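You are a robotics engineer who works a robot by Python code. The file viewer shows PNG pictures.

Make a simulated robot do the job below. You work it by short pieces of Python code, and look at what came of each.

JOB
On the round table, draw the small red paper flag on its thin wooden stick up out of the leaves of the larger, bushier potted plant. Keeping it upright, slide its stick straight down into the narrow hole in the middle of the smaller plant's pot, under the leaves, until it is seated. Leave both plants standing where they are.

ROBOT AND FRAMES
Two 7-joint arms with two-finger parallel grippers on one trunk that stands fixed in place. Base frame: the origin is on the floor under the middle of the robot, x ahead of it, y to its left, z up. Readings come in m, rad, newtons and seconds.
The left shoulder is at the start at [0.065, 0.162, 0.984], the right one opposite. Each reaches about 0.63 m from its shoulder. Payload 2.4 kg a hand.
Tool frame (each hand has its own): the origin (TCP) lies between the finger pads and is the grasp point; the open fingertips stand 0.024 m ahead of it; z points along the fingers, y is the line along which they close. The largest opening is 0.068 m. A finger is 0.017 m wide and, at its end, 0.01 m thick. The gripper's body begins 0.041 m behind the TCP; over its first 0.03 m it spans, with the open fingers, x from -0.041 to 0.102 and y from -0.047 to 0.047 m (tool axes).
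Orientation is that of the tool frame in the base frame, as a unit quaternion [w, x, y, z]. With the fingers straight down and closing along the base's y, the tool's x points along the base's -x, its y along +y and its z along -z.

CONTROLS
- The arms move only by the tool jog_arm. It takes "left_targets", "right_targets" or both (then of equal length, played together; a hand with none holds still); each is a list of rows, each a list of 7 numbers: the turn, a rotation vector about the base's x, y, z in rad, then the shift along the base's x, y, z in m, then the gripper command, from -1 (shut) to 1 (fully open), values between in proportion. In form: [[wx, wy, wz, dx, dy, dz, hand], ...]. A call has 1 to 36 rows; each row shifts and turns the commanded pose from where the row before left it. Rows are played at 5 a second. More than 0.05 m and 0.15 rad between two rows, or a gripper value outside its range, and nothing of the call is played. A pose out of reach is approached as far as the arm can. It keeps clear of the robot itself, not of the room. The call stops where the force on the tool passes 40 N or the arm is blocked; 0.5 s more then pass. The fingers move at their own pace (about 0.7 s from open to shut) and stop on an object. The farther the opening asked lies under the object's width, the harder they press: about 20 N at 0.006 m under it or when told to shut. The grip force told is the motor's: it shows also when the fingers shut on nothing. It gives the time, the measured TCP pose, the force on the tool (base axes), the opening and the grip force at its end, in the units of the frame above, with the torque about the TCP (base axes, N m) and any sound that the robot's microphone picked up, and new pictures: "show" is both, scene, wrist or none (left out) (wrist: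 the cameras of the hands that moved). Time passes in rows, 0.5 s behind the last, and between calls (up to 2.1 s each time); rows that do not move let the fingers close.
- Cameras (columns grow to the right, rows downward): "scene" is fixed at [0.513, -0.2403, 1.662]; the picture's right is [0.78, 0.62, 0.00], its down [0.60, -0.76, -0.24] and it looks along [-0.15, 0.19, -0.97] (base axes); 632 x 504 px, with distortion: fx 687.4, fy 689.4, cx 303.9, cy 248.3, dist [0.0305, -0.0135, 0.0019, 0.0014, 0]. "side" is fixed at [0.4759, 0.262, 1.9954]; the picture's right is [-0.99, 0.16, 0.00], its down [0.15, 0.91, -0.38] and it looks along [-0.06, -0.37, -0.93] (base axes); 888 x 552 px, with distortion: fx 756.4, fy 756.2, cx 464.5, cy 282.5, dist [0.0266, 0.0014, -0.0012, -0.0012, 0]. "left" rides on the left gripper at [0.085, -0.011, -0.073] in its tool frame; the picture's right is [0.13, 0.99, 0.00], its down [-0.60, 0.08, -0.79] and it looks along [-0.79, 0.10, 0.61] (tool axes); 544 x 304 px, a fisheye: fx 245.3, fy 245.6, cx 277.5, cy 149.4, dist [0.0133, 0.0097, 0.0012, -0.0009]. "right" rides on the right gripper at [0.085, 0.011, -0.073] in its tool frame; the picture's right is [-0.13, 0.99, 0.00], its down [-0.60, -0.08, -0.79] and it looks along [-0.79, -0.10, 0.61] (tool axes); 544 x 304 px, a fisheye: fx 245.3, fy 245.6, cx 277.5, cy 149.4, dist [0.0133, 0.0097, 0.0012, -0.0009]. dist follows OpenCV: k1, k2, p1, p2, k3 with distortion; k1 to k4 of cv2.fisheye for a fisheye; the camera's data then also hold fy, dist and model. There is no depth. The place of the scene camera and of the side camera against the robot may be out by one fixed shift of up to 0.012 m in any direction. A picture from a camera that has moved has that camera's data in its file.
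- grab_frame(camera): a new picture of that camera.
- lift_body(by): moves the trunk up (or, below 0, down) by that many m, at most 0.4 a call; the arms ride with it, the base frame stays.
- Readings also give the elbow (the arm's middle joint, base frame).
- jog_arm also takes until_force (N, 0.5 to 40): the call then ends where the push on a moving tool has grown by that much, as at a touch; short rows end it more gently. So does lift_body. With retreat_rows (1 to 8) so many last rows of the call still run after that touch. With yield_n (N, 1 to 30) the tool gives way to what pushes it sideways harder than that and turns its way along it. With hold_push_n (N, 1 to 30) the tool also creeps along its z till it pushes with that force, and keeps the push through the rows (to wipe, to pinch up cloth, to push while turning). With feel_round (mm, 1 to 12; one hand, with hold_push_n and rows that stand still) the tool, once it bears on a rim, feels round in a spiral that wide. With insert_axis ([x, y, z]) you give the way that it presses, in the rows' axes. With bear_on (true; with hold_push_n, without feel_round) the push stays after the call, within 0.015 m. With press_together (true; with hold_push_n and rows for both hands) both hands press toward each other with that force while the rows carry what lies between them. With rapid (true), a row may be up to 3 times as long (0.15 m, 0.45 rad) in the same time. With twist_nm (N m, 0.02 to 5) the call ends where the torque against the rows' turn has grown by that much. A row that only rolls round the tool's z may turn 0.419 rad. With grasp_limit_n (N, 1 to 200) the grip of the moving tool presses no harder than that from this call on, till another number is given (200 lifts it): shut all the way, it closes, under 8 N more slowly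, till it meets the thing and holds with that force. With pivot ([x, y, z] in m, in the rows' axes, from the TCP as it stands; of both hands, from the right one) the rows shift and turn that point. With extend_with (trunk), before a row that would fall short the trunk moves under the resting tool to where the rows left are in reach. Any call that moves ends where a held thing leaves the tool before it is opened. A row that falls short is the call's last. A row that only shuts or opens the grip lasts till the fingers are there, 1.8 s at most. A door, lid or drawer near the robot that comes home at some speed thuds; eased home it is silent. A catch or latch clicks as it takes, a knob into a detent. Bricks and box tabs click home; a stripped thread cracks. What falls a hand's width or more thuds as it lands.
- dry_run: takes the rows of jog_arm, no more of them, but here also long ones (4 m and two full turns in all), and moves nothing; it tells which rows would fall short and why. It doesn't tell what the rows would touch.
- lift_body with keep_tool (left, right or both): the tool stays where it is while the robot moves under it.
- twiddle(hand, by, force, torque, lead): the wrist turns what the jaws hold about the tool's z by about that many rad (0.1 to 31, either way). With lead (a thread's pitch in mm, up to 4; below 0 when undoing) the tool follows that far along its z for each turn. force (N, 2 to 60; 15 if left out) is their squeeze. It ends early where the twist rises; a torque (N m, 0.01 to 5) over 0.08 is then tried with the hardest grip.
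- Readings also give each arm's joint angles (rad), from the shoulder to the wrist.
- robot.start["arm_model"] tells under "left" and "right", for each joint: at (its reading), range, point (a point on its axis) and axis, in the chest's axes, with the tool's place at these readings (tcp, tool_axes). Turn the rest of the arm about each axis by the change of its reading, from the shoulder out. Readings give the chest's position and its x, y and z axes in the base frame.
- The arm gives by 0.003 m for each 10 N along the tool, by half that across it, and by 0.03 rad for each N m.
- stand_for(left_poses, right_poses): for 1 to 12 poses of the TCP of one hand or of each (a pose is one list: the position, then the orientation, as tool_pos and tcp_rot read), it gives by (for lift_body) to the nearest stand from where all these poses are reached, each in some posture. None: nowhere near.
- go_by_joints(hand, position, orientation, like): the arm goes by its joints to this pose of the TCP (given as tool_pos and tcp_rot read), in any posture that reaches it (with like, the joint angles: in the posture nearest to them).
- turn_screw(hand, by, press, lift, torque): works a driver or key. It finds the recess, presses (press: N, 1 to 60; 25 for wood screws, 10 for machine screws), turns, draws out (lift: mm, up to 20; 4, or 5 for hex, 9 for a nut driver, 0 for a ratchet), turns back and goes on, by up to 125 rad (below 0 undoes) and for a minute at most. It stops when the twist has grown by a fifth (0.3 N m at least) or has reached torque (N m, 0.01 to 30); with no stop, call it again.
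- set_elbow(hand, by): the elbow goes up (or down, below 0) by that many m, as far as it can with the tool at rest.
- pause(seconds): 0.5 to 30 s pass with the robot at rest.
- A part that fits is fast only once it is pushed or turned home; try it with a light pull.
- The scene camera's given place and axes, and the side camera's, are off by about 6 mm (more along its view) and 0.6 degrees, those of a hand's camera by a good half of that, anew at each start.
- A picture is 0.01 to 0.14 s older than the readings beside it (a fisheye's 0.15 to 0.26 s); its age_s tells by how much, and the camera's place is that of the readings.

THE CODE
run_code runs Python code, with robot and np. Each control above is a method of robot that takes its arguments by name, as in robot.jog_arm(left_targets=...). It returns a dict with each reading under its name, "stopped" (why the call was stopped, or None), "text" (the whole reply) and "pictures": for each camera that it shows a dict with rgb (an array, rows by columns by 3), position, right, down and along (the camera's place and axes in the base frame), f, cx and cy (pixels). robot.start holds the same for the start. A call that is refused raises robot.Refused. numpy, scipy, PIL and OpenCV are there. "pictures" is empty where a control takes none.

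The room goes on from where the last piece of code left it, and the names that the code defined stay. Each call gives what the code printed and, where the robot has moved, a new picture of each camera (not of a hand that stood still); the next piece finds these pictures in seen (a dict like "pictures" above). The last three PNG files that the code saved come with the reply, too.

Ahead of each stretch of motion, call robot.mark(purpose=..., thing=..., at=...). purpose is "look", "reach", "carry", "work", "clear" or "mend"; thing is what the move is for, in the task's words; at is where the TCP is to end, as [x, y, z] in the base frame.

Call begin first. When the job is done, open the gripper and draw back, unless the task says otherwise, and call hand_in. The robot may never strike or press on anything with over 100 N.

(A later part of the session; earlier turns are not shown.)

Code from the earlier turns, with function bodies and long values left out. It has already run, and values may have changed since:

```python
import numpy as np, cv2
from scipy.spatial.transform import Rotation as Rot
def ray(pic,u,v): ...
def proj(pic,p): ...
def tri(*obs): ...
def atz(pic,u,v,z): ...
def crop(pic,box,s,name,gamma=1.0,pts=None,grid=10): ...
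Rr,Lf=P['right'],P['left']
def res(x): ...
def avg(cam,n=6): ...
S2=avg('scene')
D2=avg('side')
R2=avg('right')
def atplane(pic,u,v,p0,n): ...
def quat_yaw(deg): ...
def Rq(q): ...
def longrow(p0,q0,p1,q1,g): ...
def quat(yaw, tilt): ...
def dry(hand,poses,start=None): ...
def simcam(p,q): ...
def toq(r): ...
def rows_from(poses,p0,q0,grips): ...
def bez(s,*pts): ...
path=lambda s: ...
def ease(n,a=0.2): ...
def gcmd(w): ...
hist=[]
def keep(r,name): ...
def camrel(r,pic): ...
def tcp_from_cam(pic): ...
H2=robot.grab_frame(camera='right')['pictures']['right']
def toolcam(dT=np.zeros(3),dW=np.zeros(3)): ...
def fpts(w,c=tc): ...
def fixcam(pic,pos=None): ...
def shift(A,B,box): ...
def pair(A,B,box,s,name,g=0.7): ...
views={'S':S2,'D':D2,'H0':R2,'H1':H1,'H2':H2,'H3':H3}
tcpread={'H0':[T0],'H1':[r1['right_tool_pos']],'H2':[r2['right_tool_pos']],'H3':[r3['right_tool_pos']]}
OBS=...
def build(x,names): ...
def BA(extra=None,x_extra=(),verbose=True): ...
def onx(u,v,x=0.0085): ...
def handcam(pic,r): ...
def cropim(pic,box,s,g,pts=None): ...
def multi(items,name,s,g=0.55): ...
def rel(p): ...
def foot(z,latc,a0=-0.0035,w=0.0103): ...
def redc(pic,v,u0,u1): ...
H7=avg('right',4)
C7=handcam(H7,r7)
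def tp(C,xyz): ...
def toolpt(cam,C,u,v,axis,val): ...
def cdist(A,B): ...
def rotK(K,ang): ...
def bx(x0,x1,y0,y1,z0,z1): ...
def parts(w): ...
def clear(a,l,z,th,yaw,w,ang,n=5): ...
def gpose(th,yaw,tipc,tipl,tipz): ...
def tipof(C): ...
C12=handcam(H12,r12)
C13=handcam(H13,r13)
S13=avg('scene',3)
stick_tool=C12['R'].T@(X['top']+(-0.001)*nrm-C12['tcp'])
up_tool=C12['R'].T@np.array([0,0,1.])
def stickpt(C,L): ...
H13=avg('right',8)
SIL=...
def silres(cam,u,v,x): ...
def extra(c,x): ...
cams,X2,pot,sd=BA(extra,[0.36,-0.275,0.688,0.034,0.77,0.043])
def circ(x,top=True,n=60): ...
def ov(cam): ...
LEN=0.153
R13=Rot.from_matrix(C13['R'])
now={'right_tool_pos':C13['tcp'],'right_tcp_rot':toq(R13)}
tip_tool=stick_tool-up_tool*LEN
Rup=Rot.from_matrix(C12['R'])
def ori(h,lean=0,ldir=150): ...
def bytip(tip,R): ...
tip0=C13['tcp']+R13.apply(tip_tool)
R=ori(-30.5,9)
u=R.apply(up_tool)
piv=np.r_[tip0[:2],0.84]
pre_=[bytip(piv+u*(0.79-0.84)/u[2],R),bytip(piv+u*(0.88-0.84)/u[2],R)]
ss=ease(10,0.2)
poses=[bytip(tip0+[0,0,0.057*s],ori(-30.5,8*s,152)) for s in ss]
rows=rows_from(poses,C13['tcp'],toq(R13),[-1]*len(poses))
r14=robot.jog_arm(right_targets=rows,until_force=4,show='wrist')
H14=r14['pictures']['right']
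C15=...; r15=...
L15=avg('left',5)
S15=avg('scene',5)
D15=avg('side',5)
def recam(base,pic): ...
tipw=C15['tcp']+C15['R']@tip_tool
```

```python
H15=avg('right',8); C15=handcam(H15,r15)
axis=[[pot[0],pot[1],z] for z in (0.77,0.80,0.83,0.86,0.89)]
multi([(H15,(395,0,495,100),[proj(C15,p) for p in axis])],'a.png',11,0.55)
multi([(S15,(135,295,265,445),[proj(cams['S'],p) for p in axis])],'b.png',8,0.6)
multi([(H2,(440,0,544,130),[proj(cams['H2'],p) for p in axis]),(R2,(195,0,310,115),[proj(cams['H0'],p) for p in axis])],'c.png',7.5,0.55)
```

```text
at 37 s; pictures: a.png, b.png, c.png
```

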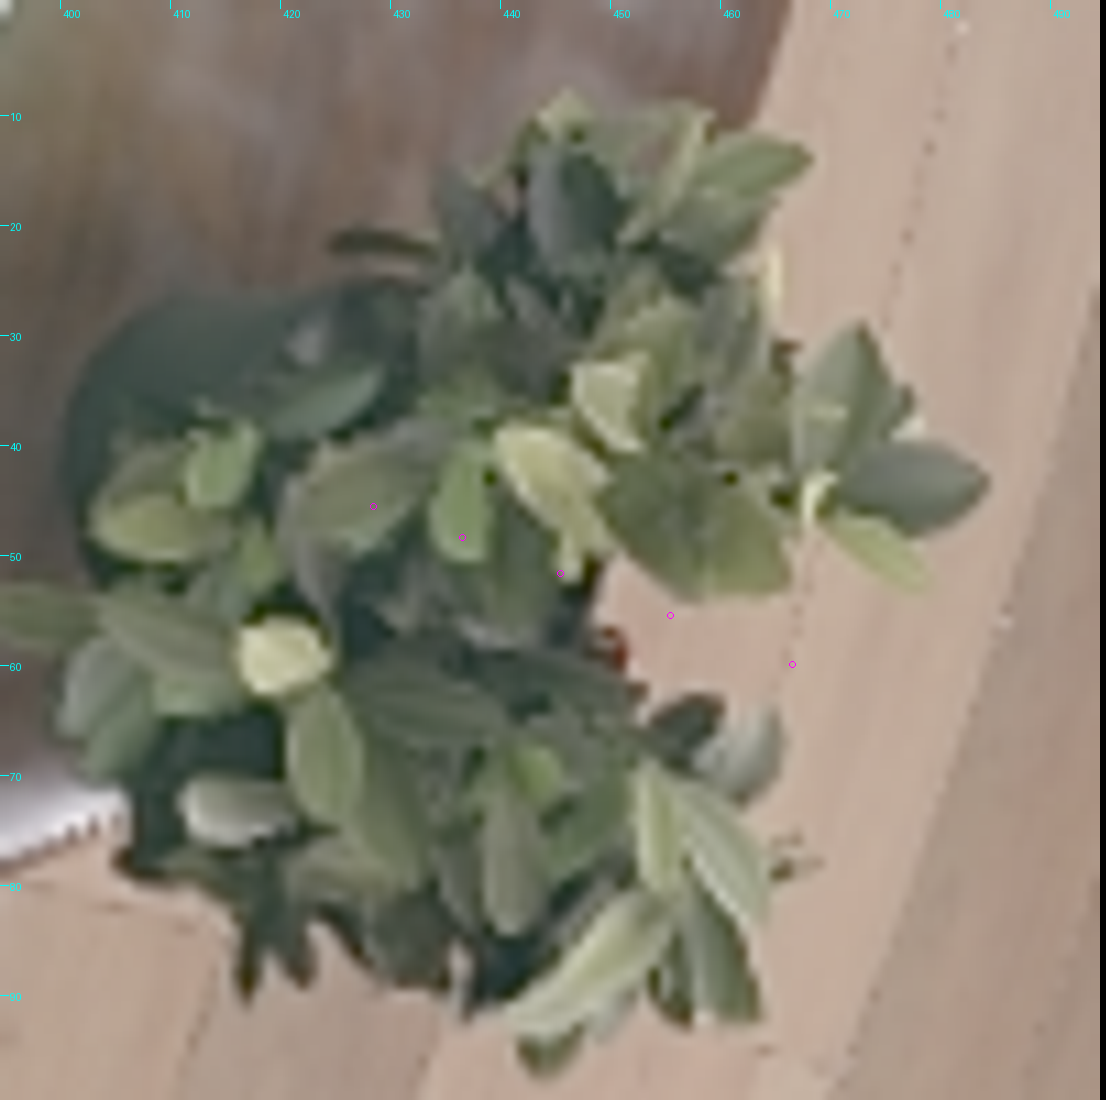

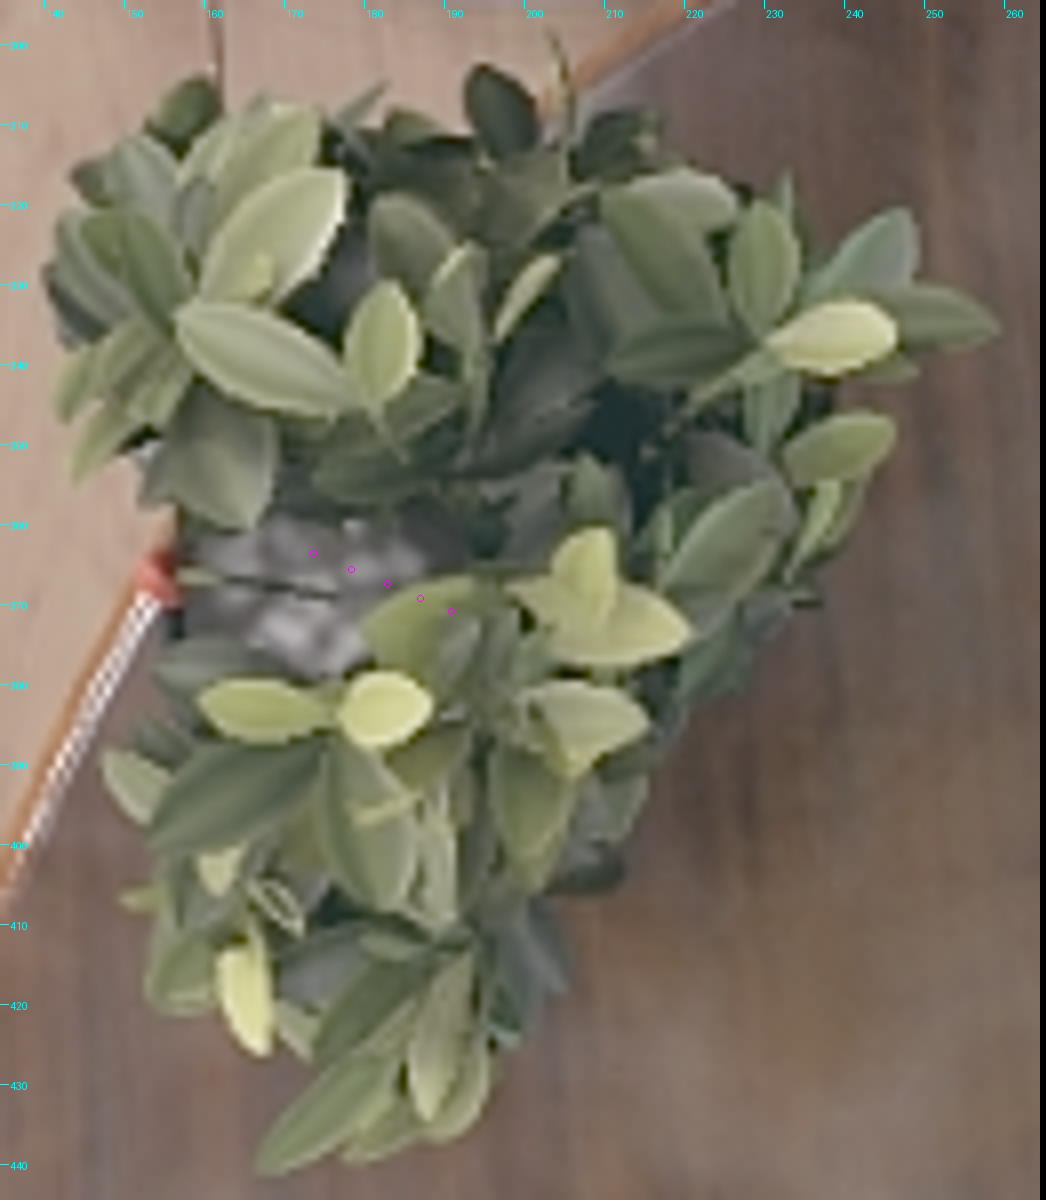

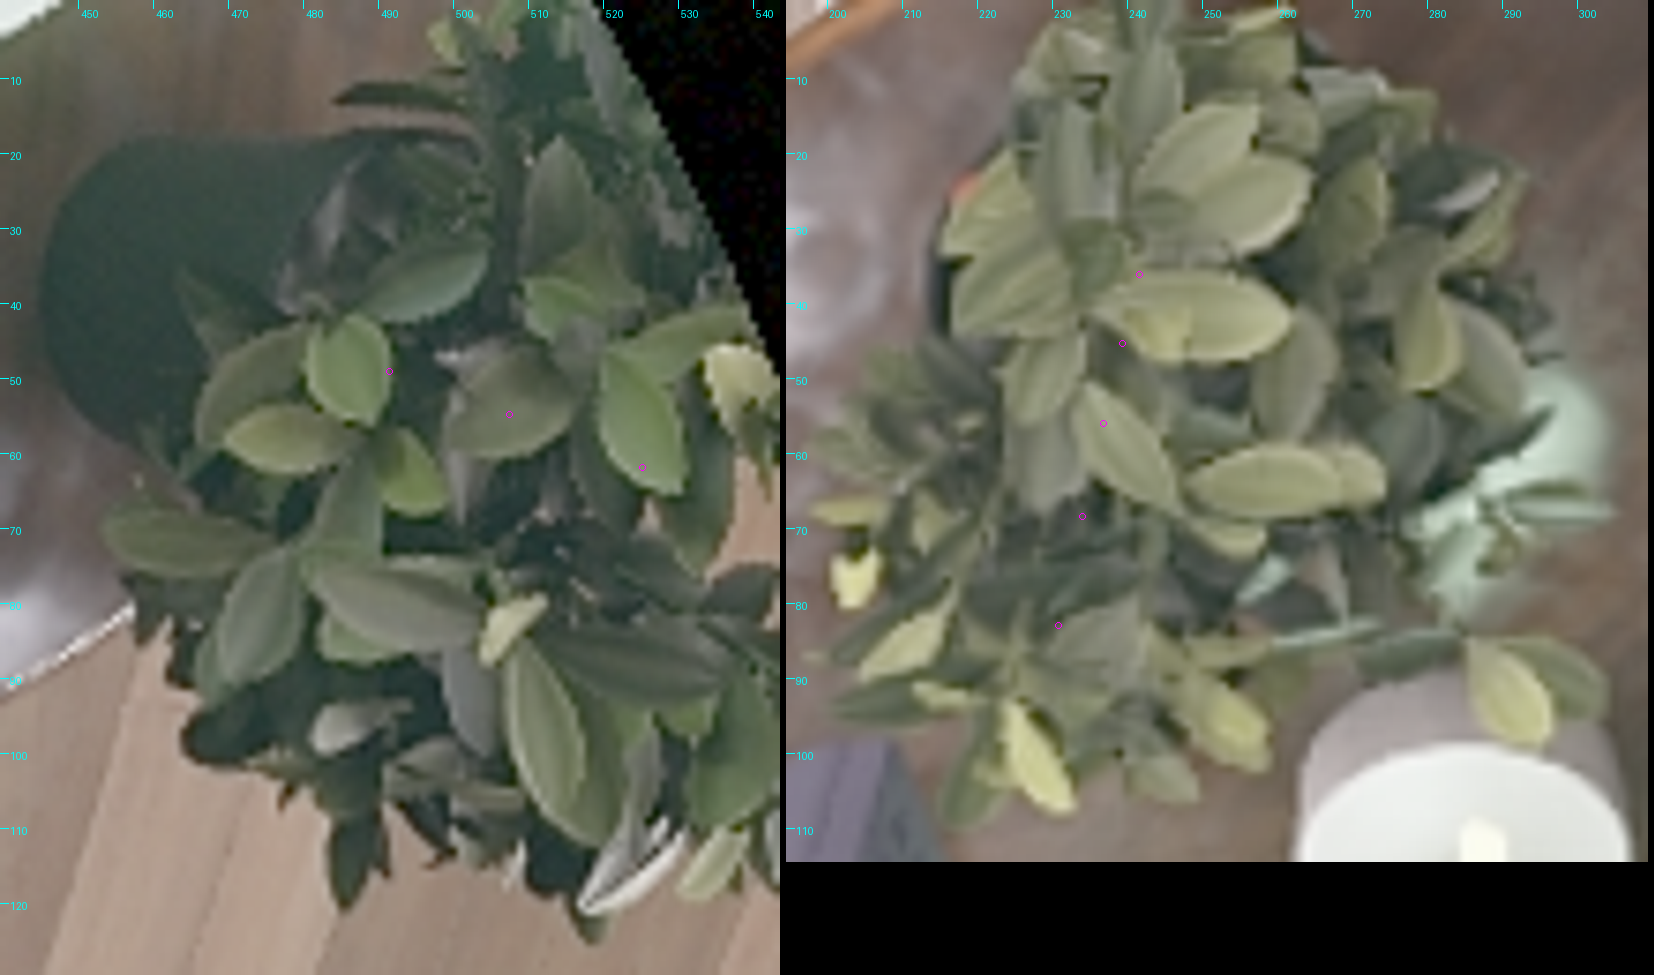

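```python
def relp(p): 
    q=p[:2]-pot[:2]; return 'xyz %s r %.3f hdg %.0f'%(p.round(4),np.hypot(*q),np.degrees(np.arctan2(q[1],q[0])))
for nm,obs in [('far grey tip',[(cams['S'],152.5,400.5),(C15,484.5,43.5)]),('yellow B',[(cams['S'],182.5,383),(C15,468.5,45),(cams['D'],469.5,220)]),('yg tip',[(cams['S'],159,383),(C15,479,53)]),
 ('up tip',[(cams['S'],183,408),(C15,473,29)]),('near tip1',[(cams['S'],177,316),(C15,440.5,93)]),('near tip2',[(cams['S'],157,334),(C15,464,84)]),('near tip3',[(cams['S'],150,320),(C15,463.5,92)]),('near3b',[(cams['S'],183,329.5),(C15,456.5,81)]),
 ('mid tip',[(cams['S'],221,373),(C15,440,39)]),('mid tip b',[(cams['S'],209,360.5),(C15,447,52)]),('mid c',[(cams['S'],215,385),(C15,447,33)]),('green by axis',[(cams['S'],180,374),(C15,466,52)]),('green by axis2',[(cams['S'],195,367),(C15,449,45)]),('A',[(cams['S'],239,337),(C15,420,59)])]:
    p,e=tri(*obs); print(nm,np.round(e,4),relp(p))
```

```text
far grey tip [0.0007 0.0007] xyz [ 0.3707 -0.321   0.8903] r 0.043 hdg -80
yellow B [0.0001 0.0004 0.0005] xyz [ 0.3851 -0.2874  0.8951] r 0.024 hdg -23
yg tip [0.0008 0.0008] xyz [ 0.3645 -0.3026  0.8939] r 0.024 hdg -87
up tip [0.0004 0.0004] xyz [ 0.4018 -0.3065  0.8925] r 0.048 hdg -36
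near tip1 [0.0054 0.0054] xyz [ 0.3199 -0.2333  0.8546] r 0.062 hdg 134
near tip2 [0.0011 0.0011] xyz [ 0.3252 -0.2652  0.8821] r 0.040 hdg 161
near tip3 [0.0008 0.0008] xyz [ 0.3097 -0.2598  0.8802] r 0.057 hdg 161
near3b [0.0003 0.0003] xyz [ 0.3487 -0.2439  0.8998] r 0.037 hdg 113
mid tip [0.0001 0.0001] xyz [ 0.408  -0.2542  0.876 ] r 0.051 hdg 28
mid tip b [0.0002 0.0002] xyz [ 0.3902 -0.2517  0.8869] r 0.038 hdg 44
mid c [0. 0.] xyz [ 0.4115 -0.2679  0.8789] r 0.049 hdg 12
green by axis [0.0005 0.0005] xyz [ 0.3755 -0.2819  0.8901] r 0.013 hdg -17
green by axis2 [0.0041 0.0041] xyz [ 0.3827 -0.2698  0.8634] r 0.021 hdg 23
A [0.0003 0.0003] xyz [ 0.3975 -0.2114  0.874 ] r 0.075 hdg 63
at 37 s; pictures: none, as the robot has not moved
```

```python
def camof(p,q):
    R=Rq(q).as_matrix(); t=cams['tool']; c=dict(H15); c['position']=np.array(p)+R@t['position']
    for a in ('right','down','along'): c[a]=R@t[a]
    return c
hA=-112
RA=ori(hA,8,hA+180)
pA,qA=bytip([0,0,0.945],RA); off=camof(pA,qA)['position'][:2]
tipA=np.r_[pot[:2]-off+0.008*np.array([np.cos(np.radians(hA)),np.sin(np.radians(hA))]),0.945]; print(tipA)
cA=camof(*bytip(tipA,RA)); print(cA['position'],[proj(cA,p).round() for p in axis])
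tipS=C15['tcp']+C15['R']@tip_tool
ss=ease(13,0.25)
poses=[]
for s in ss:
    h=-30.5+(hA+30.5)*s
    poses.append(bytip(bez(s,tipS,(tipS+tipA)/2+[-0.025,0.018,0.01],tipA),ori(h,8,h+180+2.5*(1-s))))
now={'right_tool_pos':C15['tcp'],'right_tcp_rot':toq(Rot.from_matrix(C15['R']))}
rows=rows_from(poses,now['right_tool_pos'],now['right_tcp_rot'],[-1]*len(poses))
print(np.linalg.norm(np.array(rows)[:,:3],axis=1).max(),np.linalg.norm(np.array(rows)[:,3:6],axis=1).max())
print(dry('right',poses+[bytip([*pot[:2],z],ori(-123)) for z in (0.93,0.85,0.78,0.72)],now))
```

```text
[ 0.388 -0.252  0.945]
[ 0.3603 -0.2856  1.2114] [array([289.,  16.]), array([289.,  17.]), array([289.,  17.]), array([289.,  17.]), array([289.,  18.])]
0.14034485472179623 0.023122017729560566
every row is in reach
at 37 s; pictures: scene, side
```

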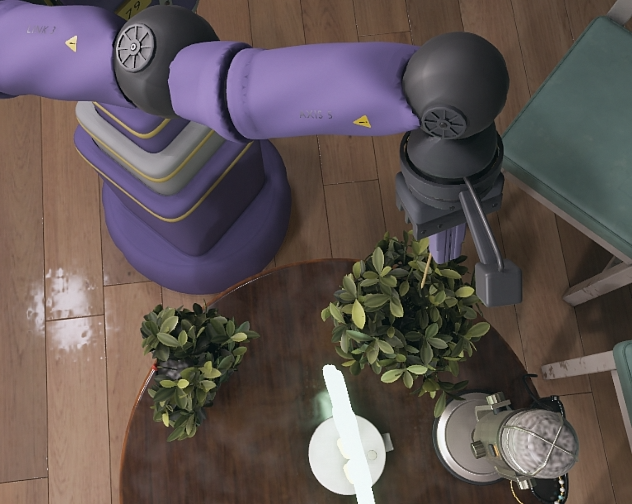

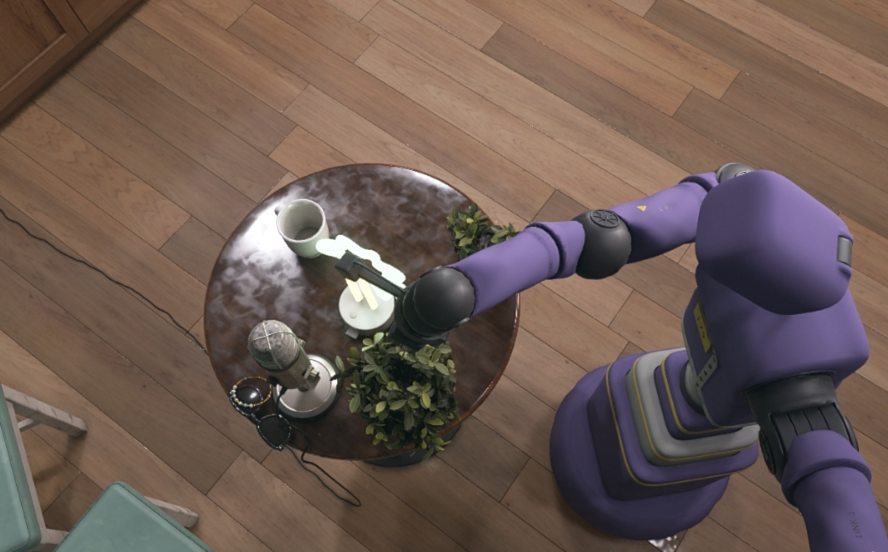

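```python
robot.mark(purpose='carry',thing='red paper flag',at=[float(x) for x in poses[-1][0]])
r16=keep(robot.jog_arm(right_targets=rows,show='wrist'),'r16')
H16=avg('right',8); C16=handcam(H16,r16); print(C16['tcp']+C16['R']@tip_tool,C16['position'])
multi([(H16,(235,0,345,85),[proj(C16,p) for p in circ(pot,n=24)])],'a.png',12,0.55)
multi([(H16,(265,0,315,40))],'b.png',24,0.45)
```

```text
time_s: 40.0
left_tool_pos: [0.3182, 0.2935, 1.046]
left_tcp_rot: [-0.001, 0.0, 1.0, -0.001]
left_force: [0.7, -0.1, -0.4]
left_moment: [-0.02, -0.03, -0.01]
left_grip_width: 0.0679
left_grip_force: 0.0
left_joint angles: [-0.098, 2.124, 0.36, 1.834, 2.119, -1.525, 0.414]
left_elbow: [0.1, 0.3624, 1.2115]
right_tool_pos: [0.3881, -0.2409, 1.1109]
right_tcp_rot: [-0.15, -0.549, 0.816, -0.103]
right_force: [-0.1, 0.5, -0.4]
right_moment: [-0.01, -0.01, -0.01]
right_grip_width: 0.0
right_grip_force: 20.1
right_joint angles: [2.428, 0.616, -2.049, 1.267, 1.89, -2.026, -0.703]
right_elbow: [0.2107, -0.2827, 1.2166]
right joints allow a turn about the tool's z of: [0.175, -2.269]
trunk travel left (down, up): [-0.3, 0.55]
chest position: [0.0326, 0.0017, 1.0878]
chest axes: [[0.9929, -0.0001, -0.1189], [0.0, 1.0, -0.0006], [0.1189, 0.0006, 0.9929]]
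[ 0.3843 -0.2532  0.9438] [ 0.3562 -0.2873  1.2101]
at 40 s; pictures: scene, right, side, a.png, b.png
```

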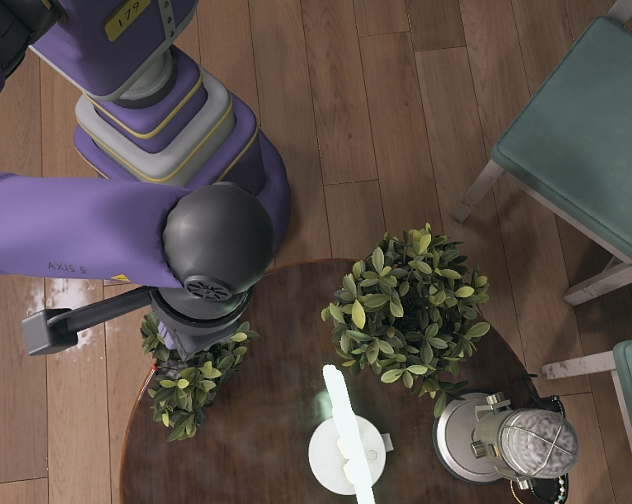

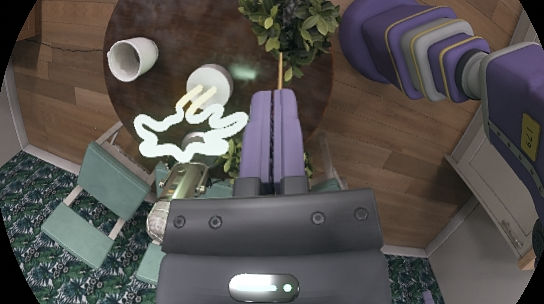

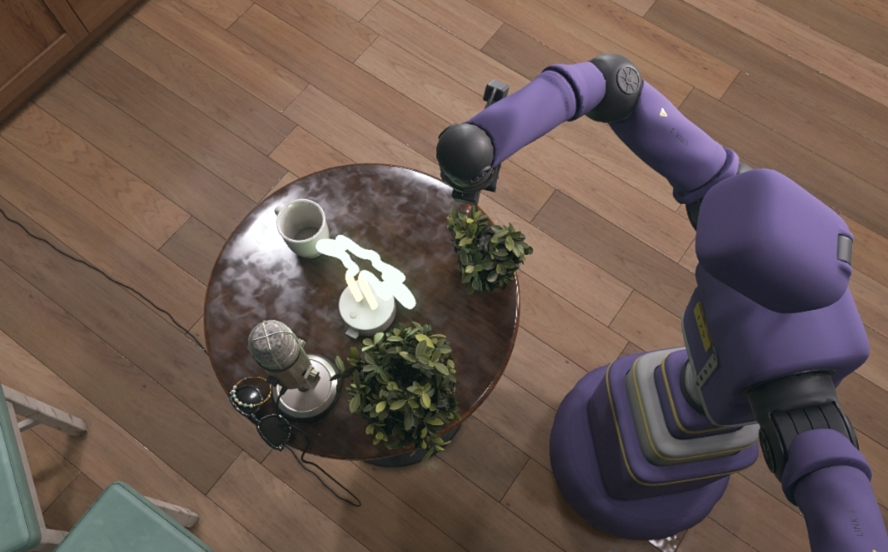

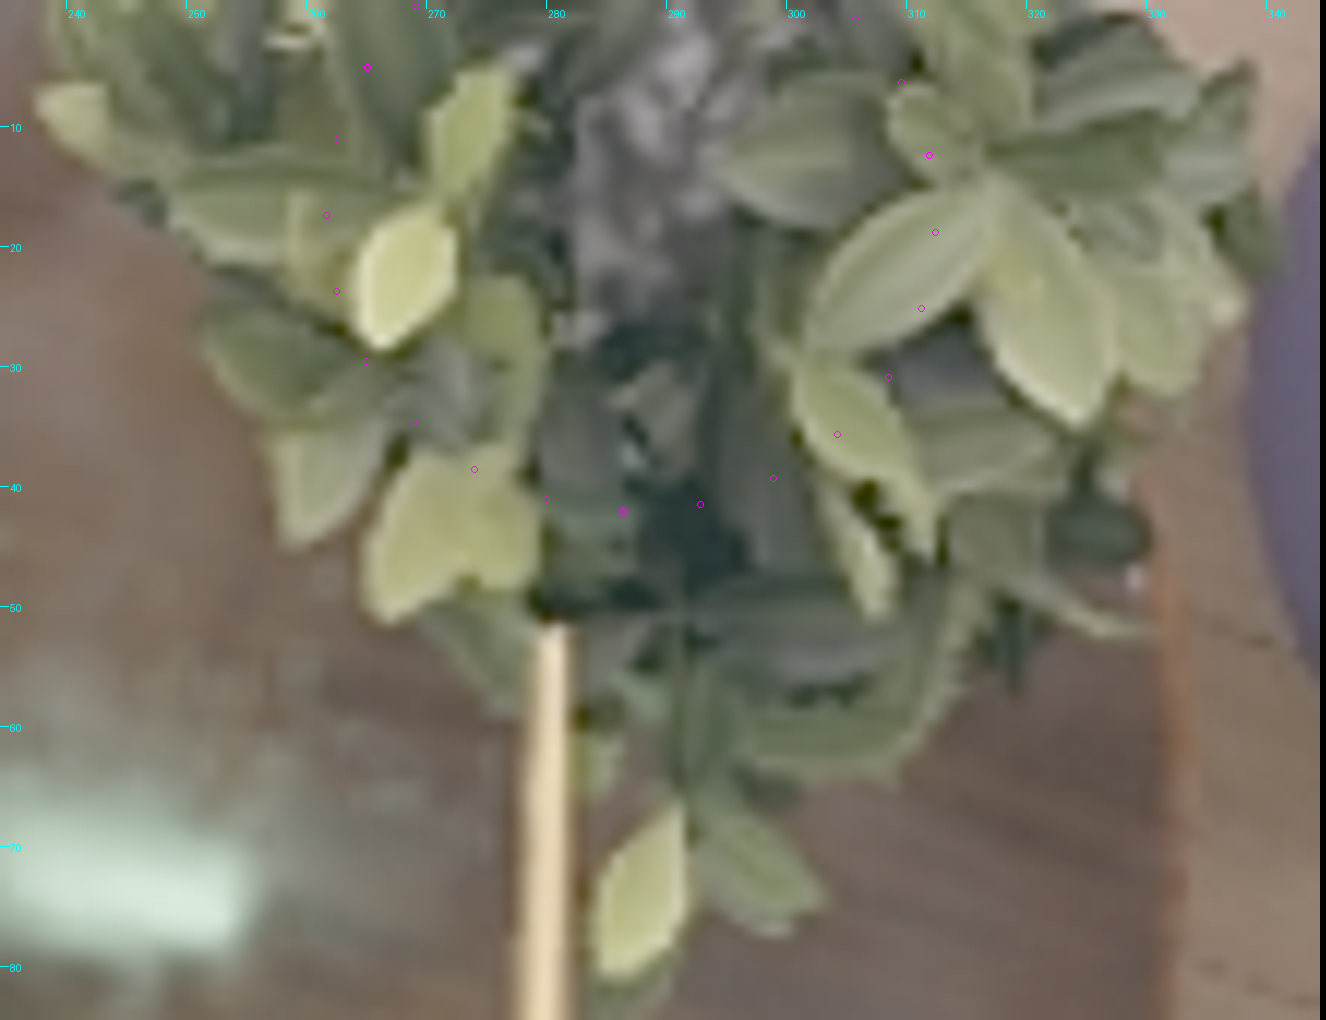

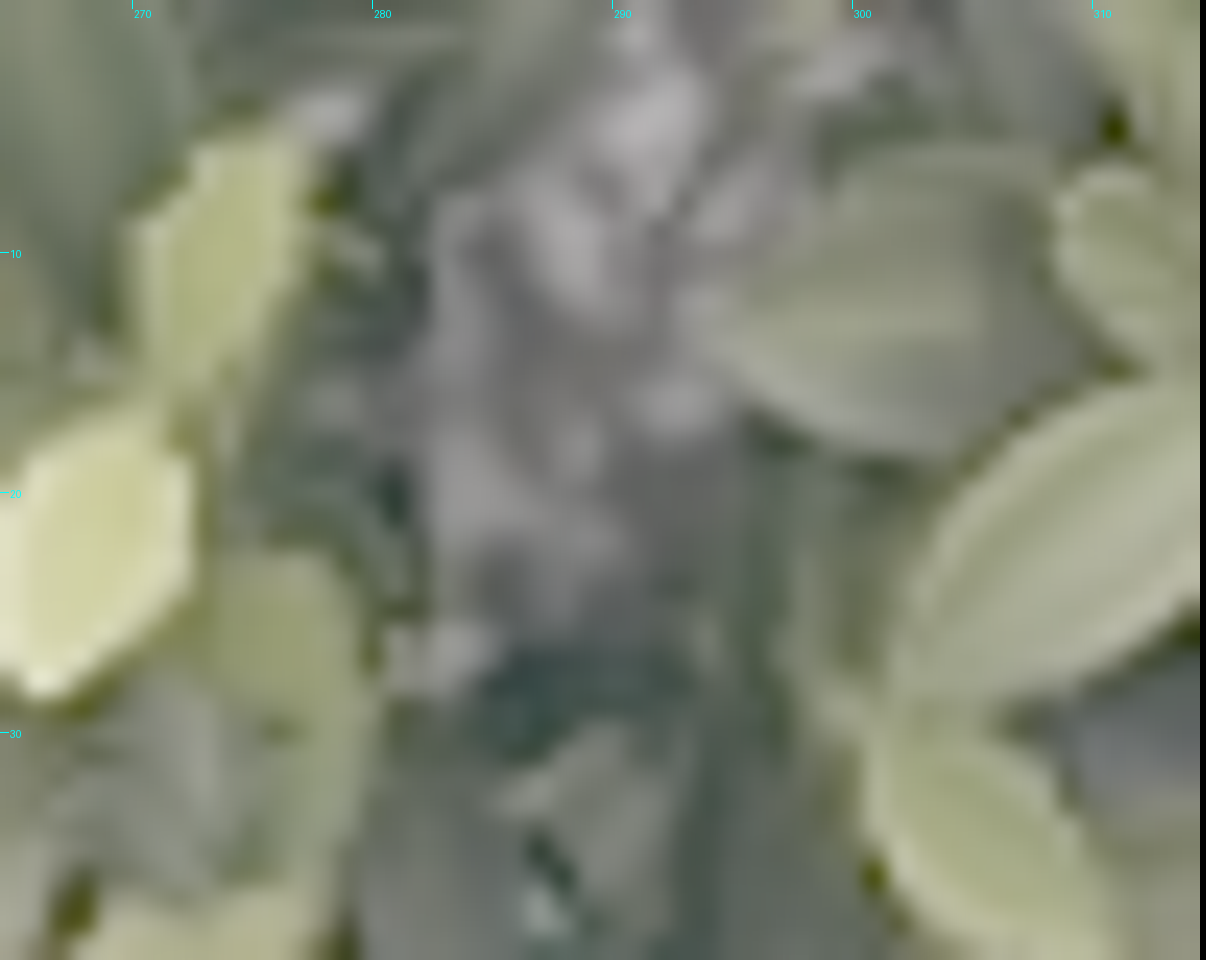

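```python
def stretch(pic,box,lo=None,hi=None,q=(1,80)):
    a=pic['rgb'].astype(float); sub=a[box[1]:box[3],box[0]:box[2]]
    lo=np.percentile(sub,q[0]) if lo is None else lo; hi=np.percentile(sub,q[1]) if hi is None else hi
    c=dict(pic); c['rgb']=np.clip((a-lo)/(hi-lo),0,1)*255; return c
C14=handcam(H14,r14)
src=np.array([0.5215,-0.055,0.768])
items=[]
for pic,C in ((H13,C13),(H14,C14),(H15,C15),(H7,C7)):
    u,v=proj(C,src); b=(int(u)-16,int(v)-16,int(u)+16,int(v)+16); items.append((stretch(pic,b,q=(1,85)),b,[(u,v)])); print(u,v)
multi(items,'a.png',12,0.9)
H16=avg('right',12); D16=avg('side',10)
b=(272,2,305,45); b2=(470,232,500,268)
multi([(stretch(H16,b,q=(1,90)),b),(stretch(D16,b2,q=(1,85)),b2)],'b.png',22,0.9)
b3=(165,345,210,385)
multi([(stretch(S15,b3,q=(1,80)),b3)],'c.png',22,0.9)
```

```text
281.4892349483358 48.88635558562193
281.92555422217583 42.48601036544267
283.53999497206104 36.981052477955046
283.9117010909559 76.27737498086223
at 40 s; pictures: a.png, b.png, c.png
```

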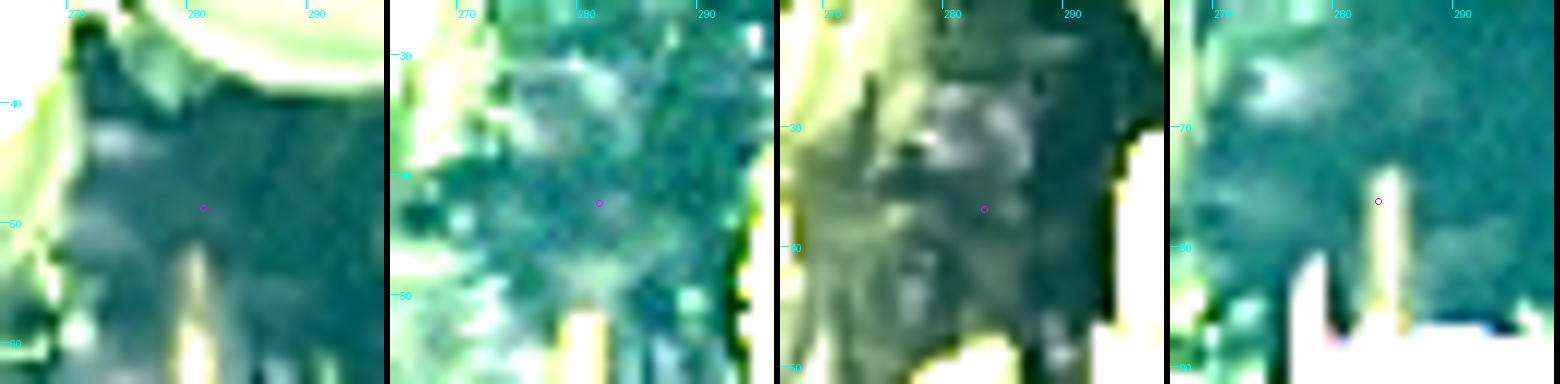

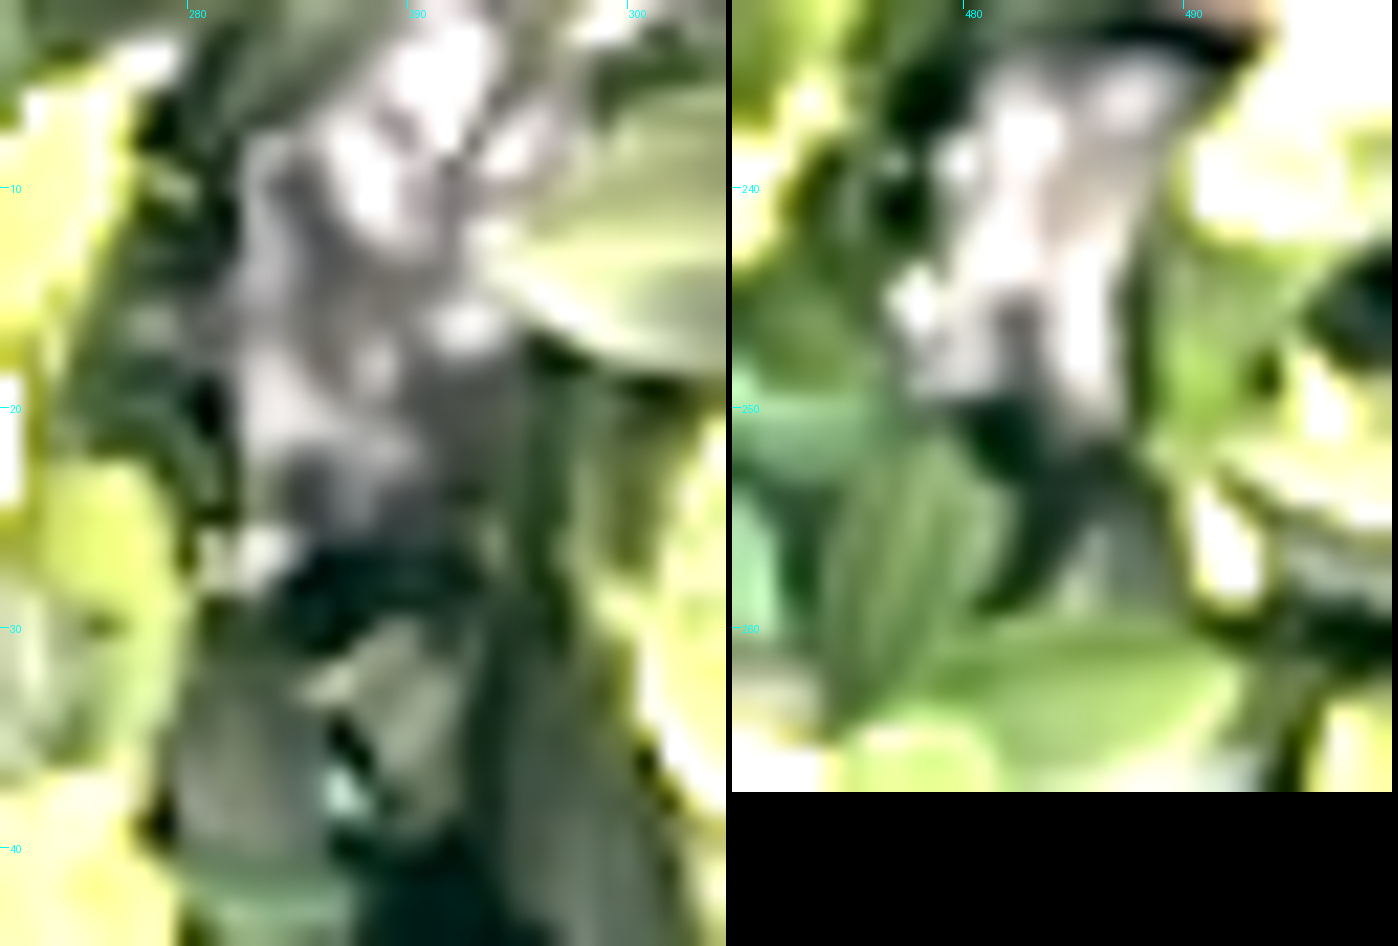

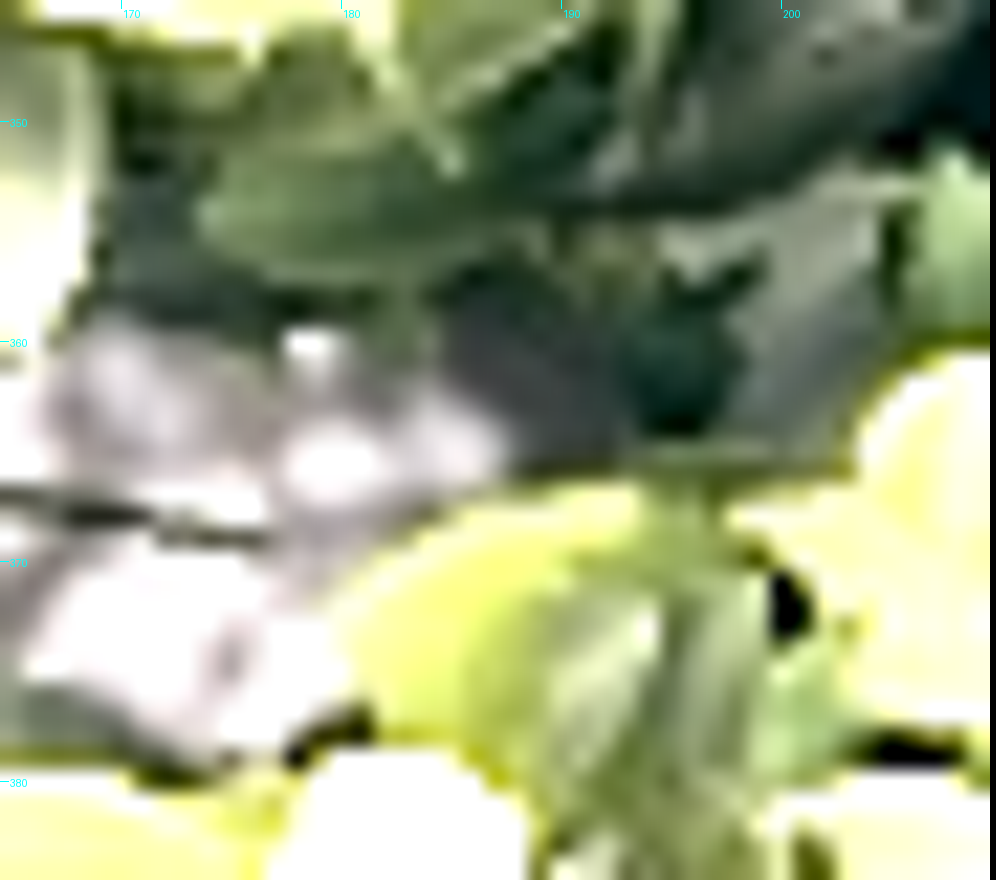

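```python
multi([(D16,(440,195,540,300))],'a.png',11,0.6)
multi([(H16,(95,20,260,170))],'b.png',7,0.7)
multi([(Lf,(50,75,115,130)),(L15,(60,45,130,100)),(R2,(340,60,395,100))],'c.png',8.5,0.4)
```

```text
at 40 s; pictures: a.png, b.png, c.png
```

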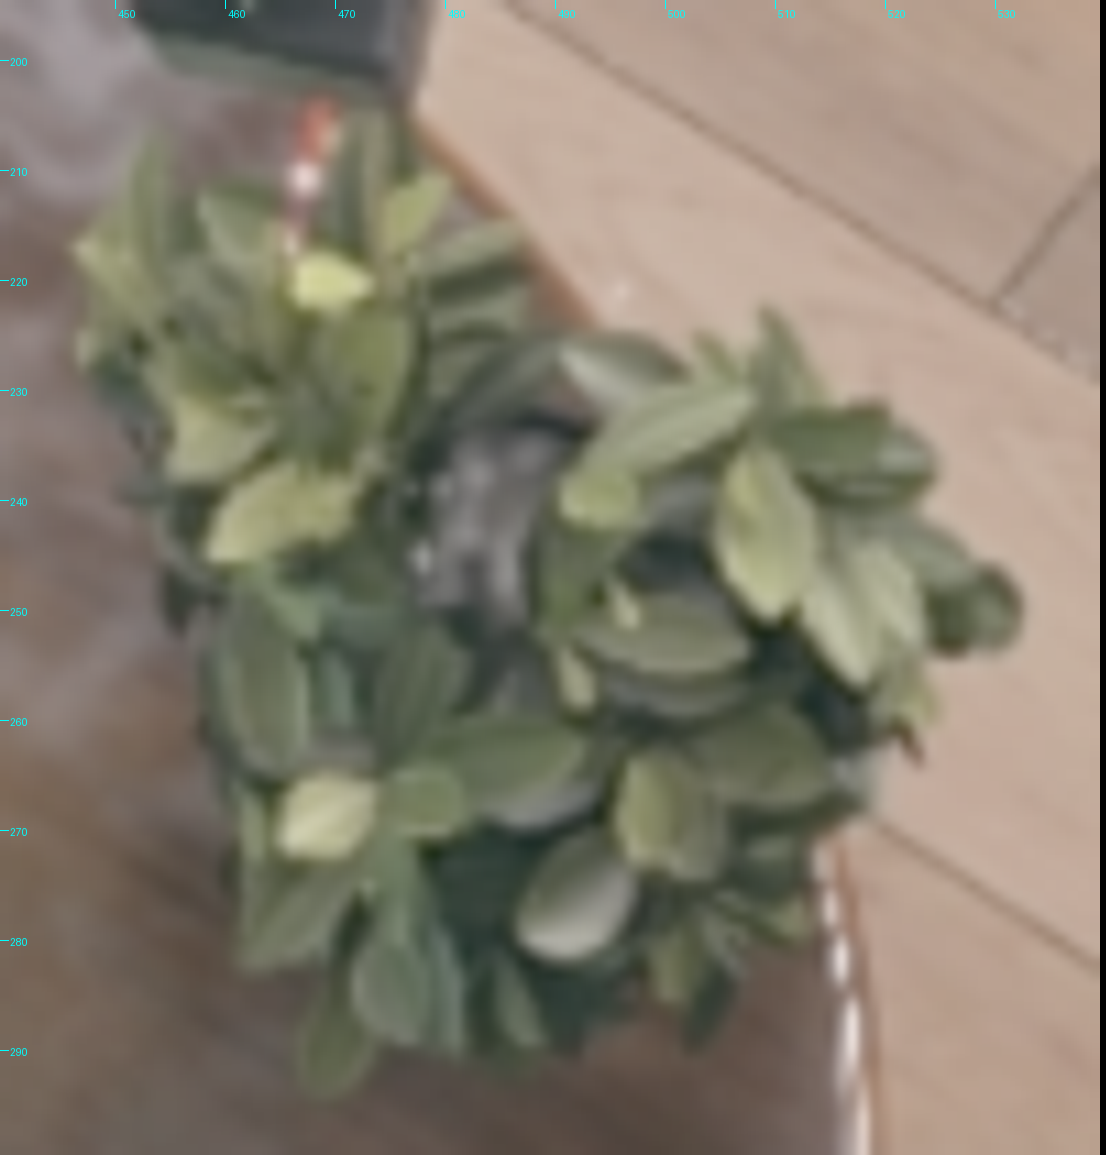

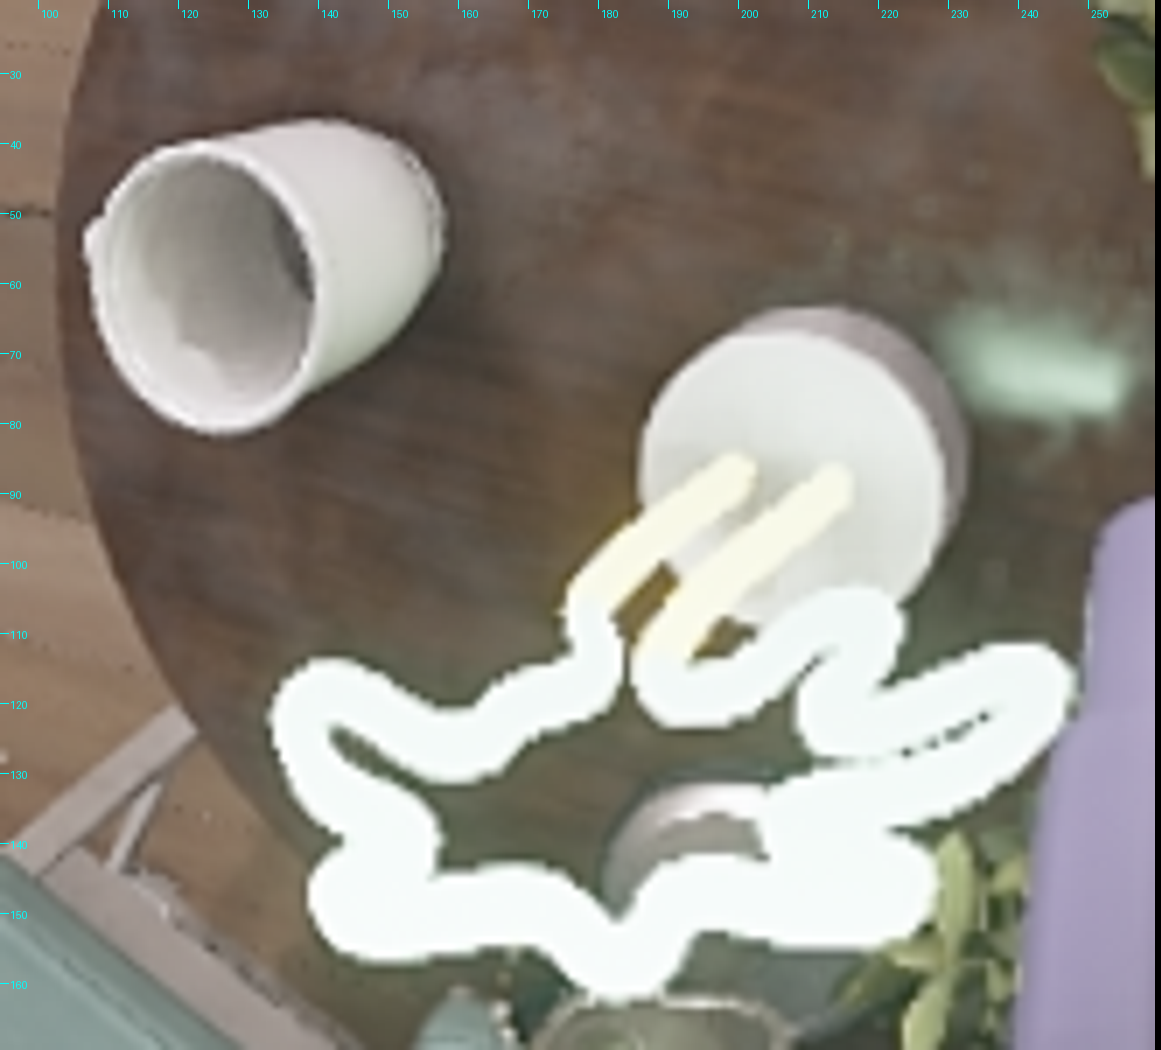

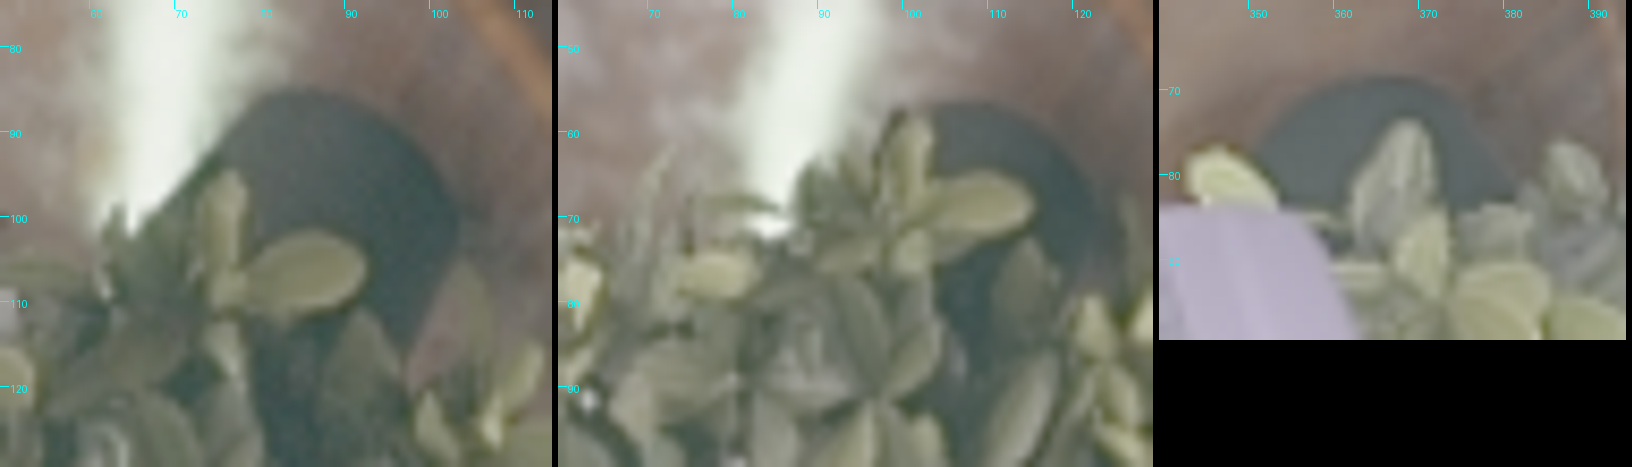

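```python
views.update({'H15':H15,'H16':H16}); tcpread.update({'H15':[r15['right_tool_pos']],'H16':[r16['right_tool_pos']]})
OBS['smallB']=dict(S=(182.5,383),H15=(468.5,45),D=(469.5,220),H16=(268.3,22.3))
OBS['smallA']=dict(S=(239,336.7),H15=(420,59),D=(469.3,268.7),H16=(288,74),H2=(508,83.5))
OBS['ygtip']=dict(S=(159,383),H15=(479,53),H16=(276,5),D=(480,210.5))
OBS['midtip']=dict(S=(221,373),H15=(440,39),H16=(266.5,51),D=(458.5,245))
OBS['midb']=dict(S=(209,360.5),H16=(277,48.5),H15=(447,52))
OBS['midc']=dict(S=(215.3,385),H16=(259,45),H15=(447,33),D=(455.5,238))
OBS['bigtip']=dict(S=(177,316),H16=(324.5,34.7),D=(509.3,250.5),H0=(261.5,43))
OBS['bigj']=dict(S=(157,334),H16=(317,15),D=(508,230.5))
OBS['bigend']=dict(S=(179,345),H16=(301.5,29),D=(492,238),H0=(246,66))
OBS['uptip']=dict(S=(183,408),H15=(473,29),H16=(249,16))
OBS['Aside']=dict(S=(259,335.5),D=(469,294),H2=(453,70.5))
OBS['Aside2']=dict(S=(248,320.5),H16=(302,75),D=(478,289.5))
OBS['redbud']['H15']=(450,59)
SIL['H15']=[(410,26.3),(404,30.5),(400.5,37),(400,44),(402,51),(417,27.2),(427,25),(432,25.3)]
SIL['S']=[(156.5,360),(155.5,373)]
def edgepts(pic,cam,c,r,n=48,rng=3.0,sign=1):
    g=pic['rgb'].astype(np.float32).mean(2); out=[]
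    from scipy.ndimage import map_coordinates
    for a in np.linspace(0,2*np.pi,n,endpoint=False):
        e=np.array([np.cos(a),np.sin(a),0]); t=np.array([-e[1],e[0],0])
        p=proj(cam,c+r*e); tt=proj(cam,c+r*e+0.001*t)-p; tt/=np.linalg.norm(tt); nn=np.array([tt[1],-tt[0]])
        if nn@(p-proj(cam,c))<0: nn=-nn
        if not(4<p[0]<g.shape[1]-4 and 4<p[1]<g.shape[0]-4): continue
        s=np.arange(-rng,rng+.01,0.25); prof=np.mean([map_coordinates(g,[p[1]+s*nn[1]+k*tt[1],p[0]+s*nn[0]+k*tt[0]],order=3) for k in (-1,0,1)],0)
        d=-np.gradient(prof)*sign; i=d.argmax()
        if 1<i<len(s)-2 and d[i]>6 and 150<prof[max(i-6,0)]<238: out.append(tuple(p+nn*(s[i]+0.125*(d[i-1]-d[i+1])/(d[i-1]-2*d[i]+d[i+1]))))
    return out
cams['H16']=C16
lc=tri((cams['S'],346.5,453.5),(cams['D'],366.5,306),(cams['H0'],285,114),(C16,207.5,88.5)); print(lc)
LAMP={k:edgepts(views[k],cams[k],lc[0],0.0517) for k in ('S','D','H0','H16')}
print({k:len(v) for k,v in LAMP.items()})
multi([(S2,(300,405,395,500),LAMP['S']),(D2,(325,265,410,350),LAMP['D'])],'a.png',7,1)
multi([(R2,(255,85,315,140),LAMP['H0']),(H16,(178,58,238,118),LAMP['H16'])],'b.png',10,1)
```

```text
(array([ 0.5793, -0.2332,  0.727 ]), [0.0009833954793752925, 0.0025218478100953626, 0.001903385305691188, 0.0011743316905238697])
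{'S': 30, 'D': 21, 'H0': 25, 'H16': 36}
at 40 s; pictures: a.png, b.png
```

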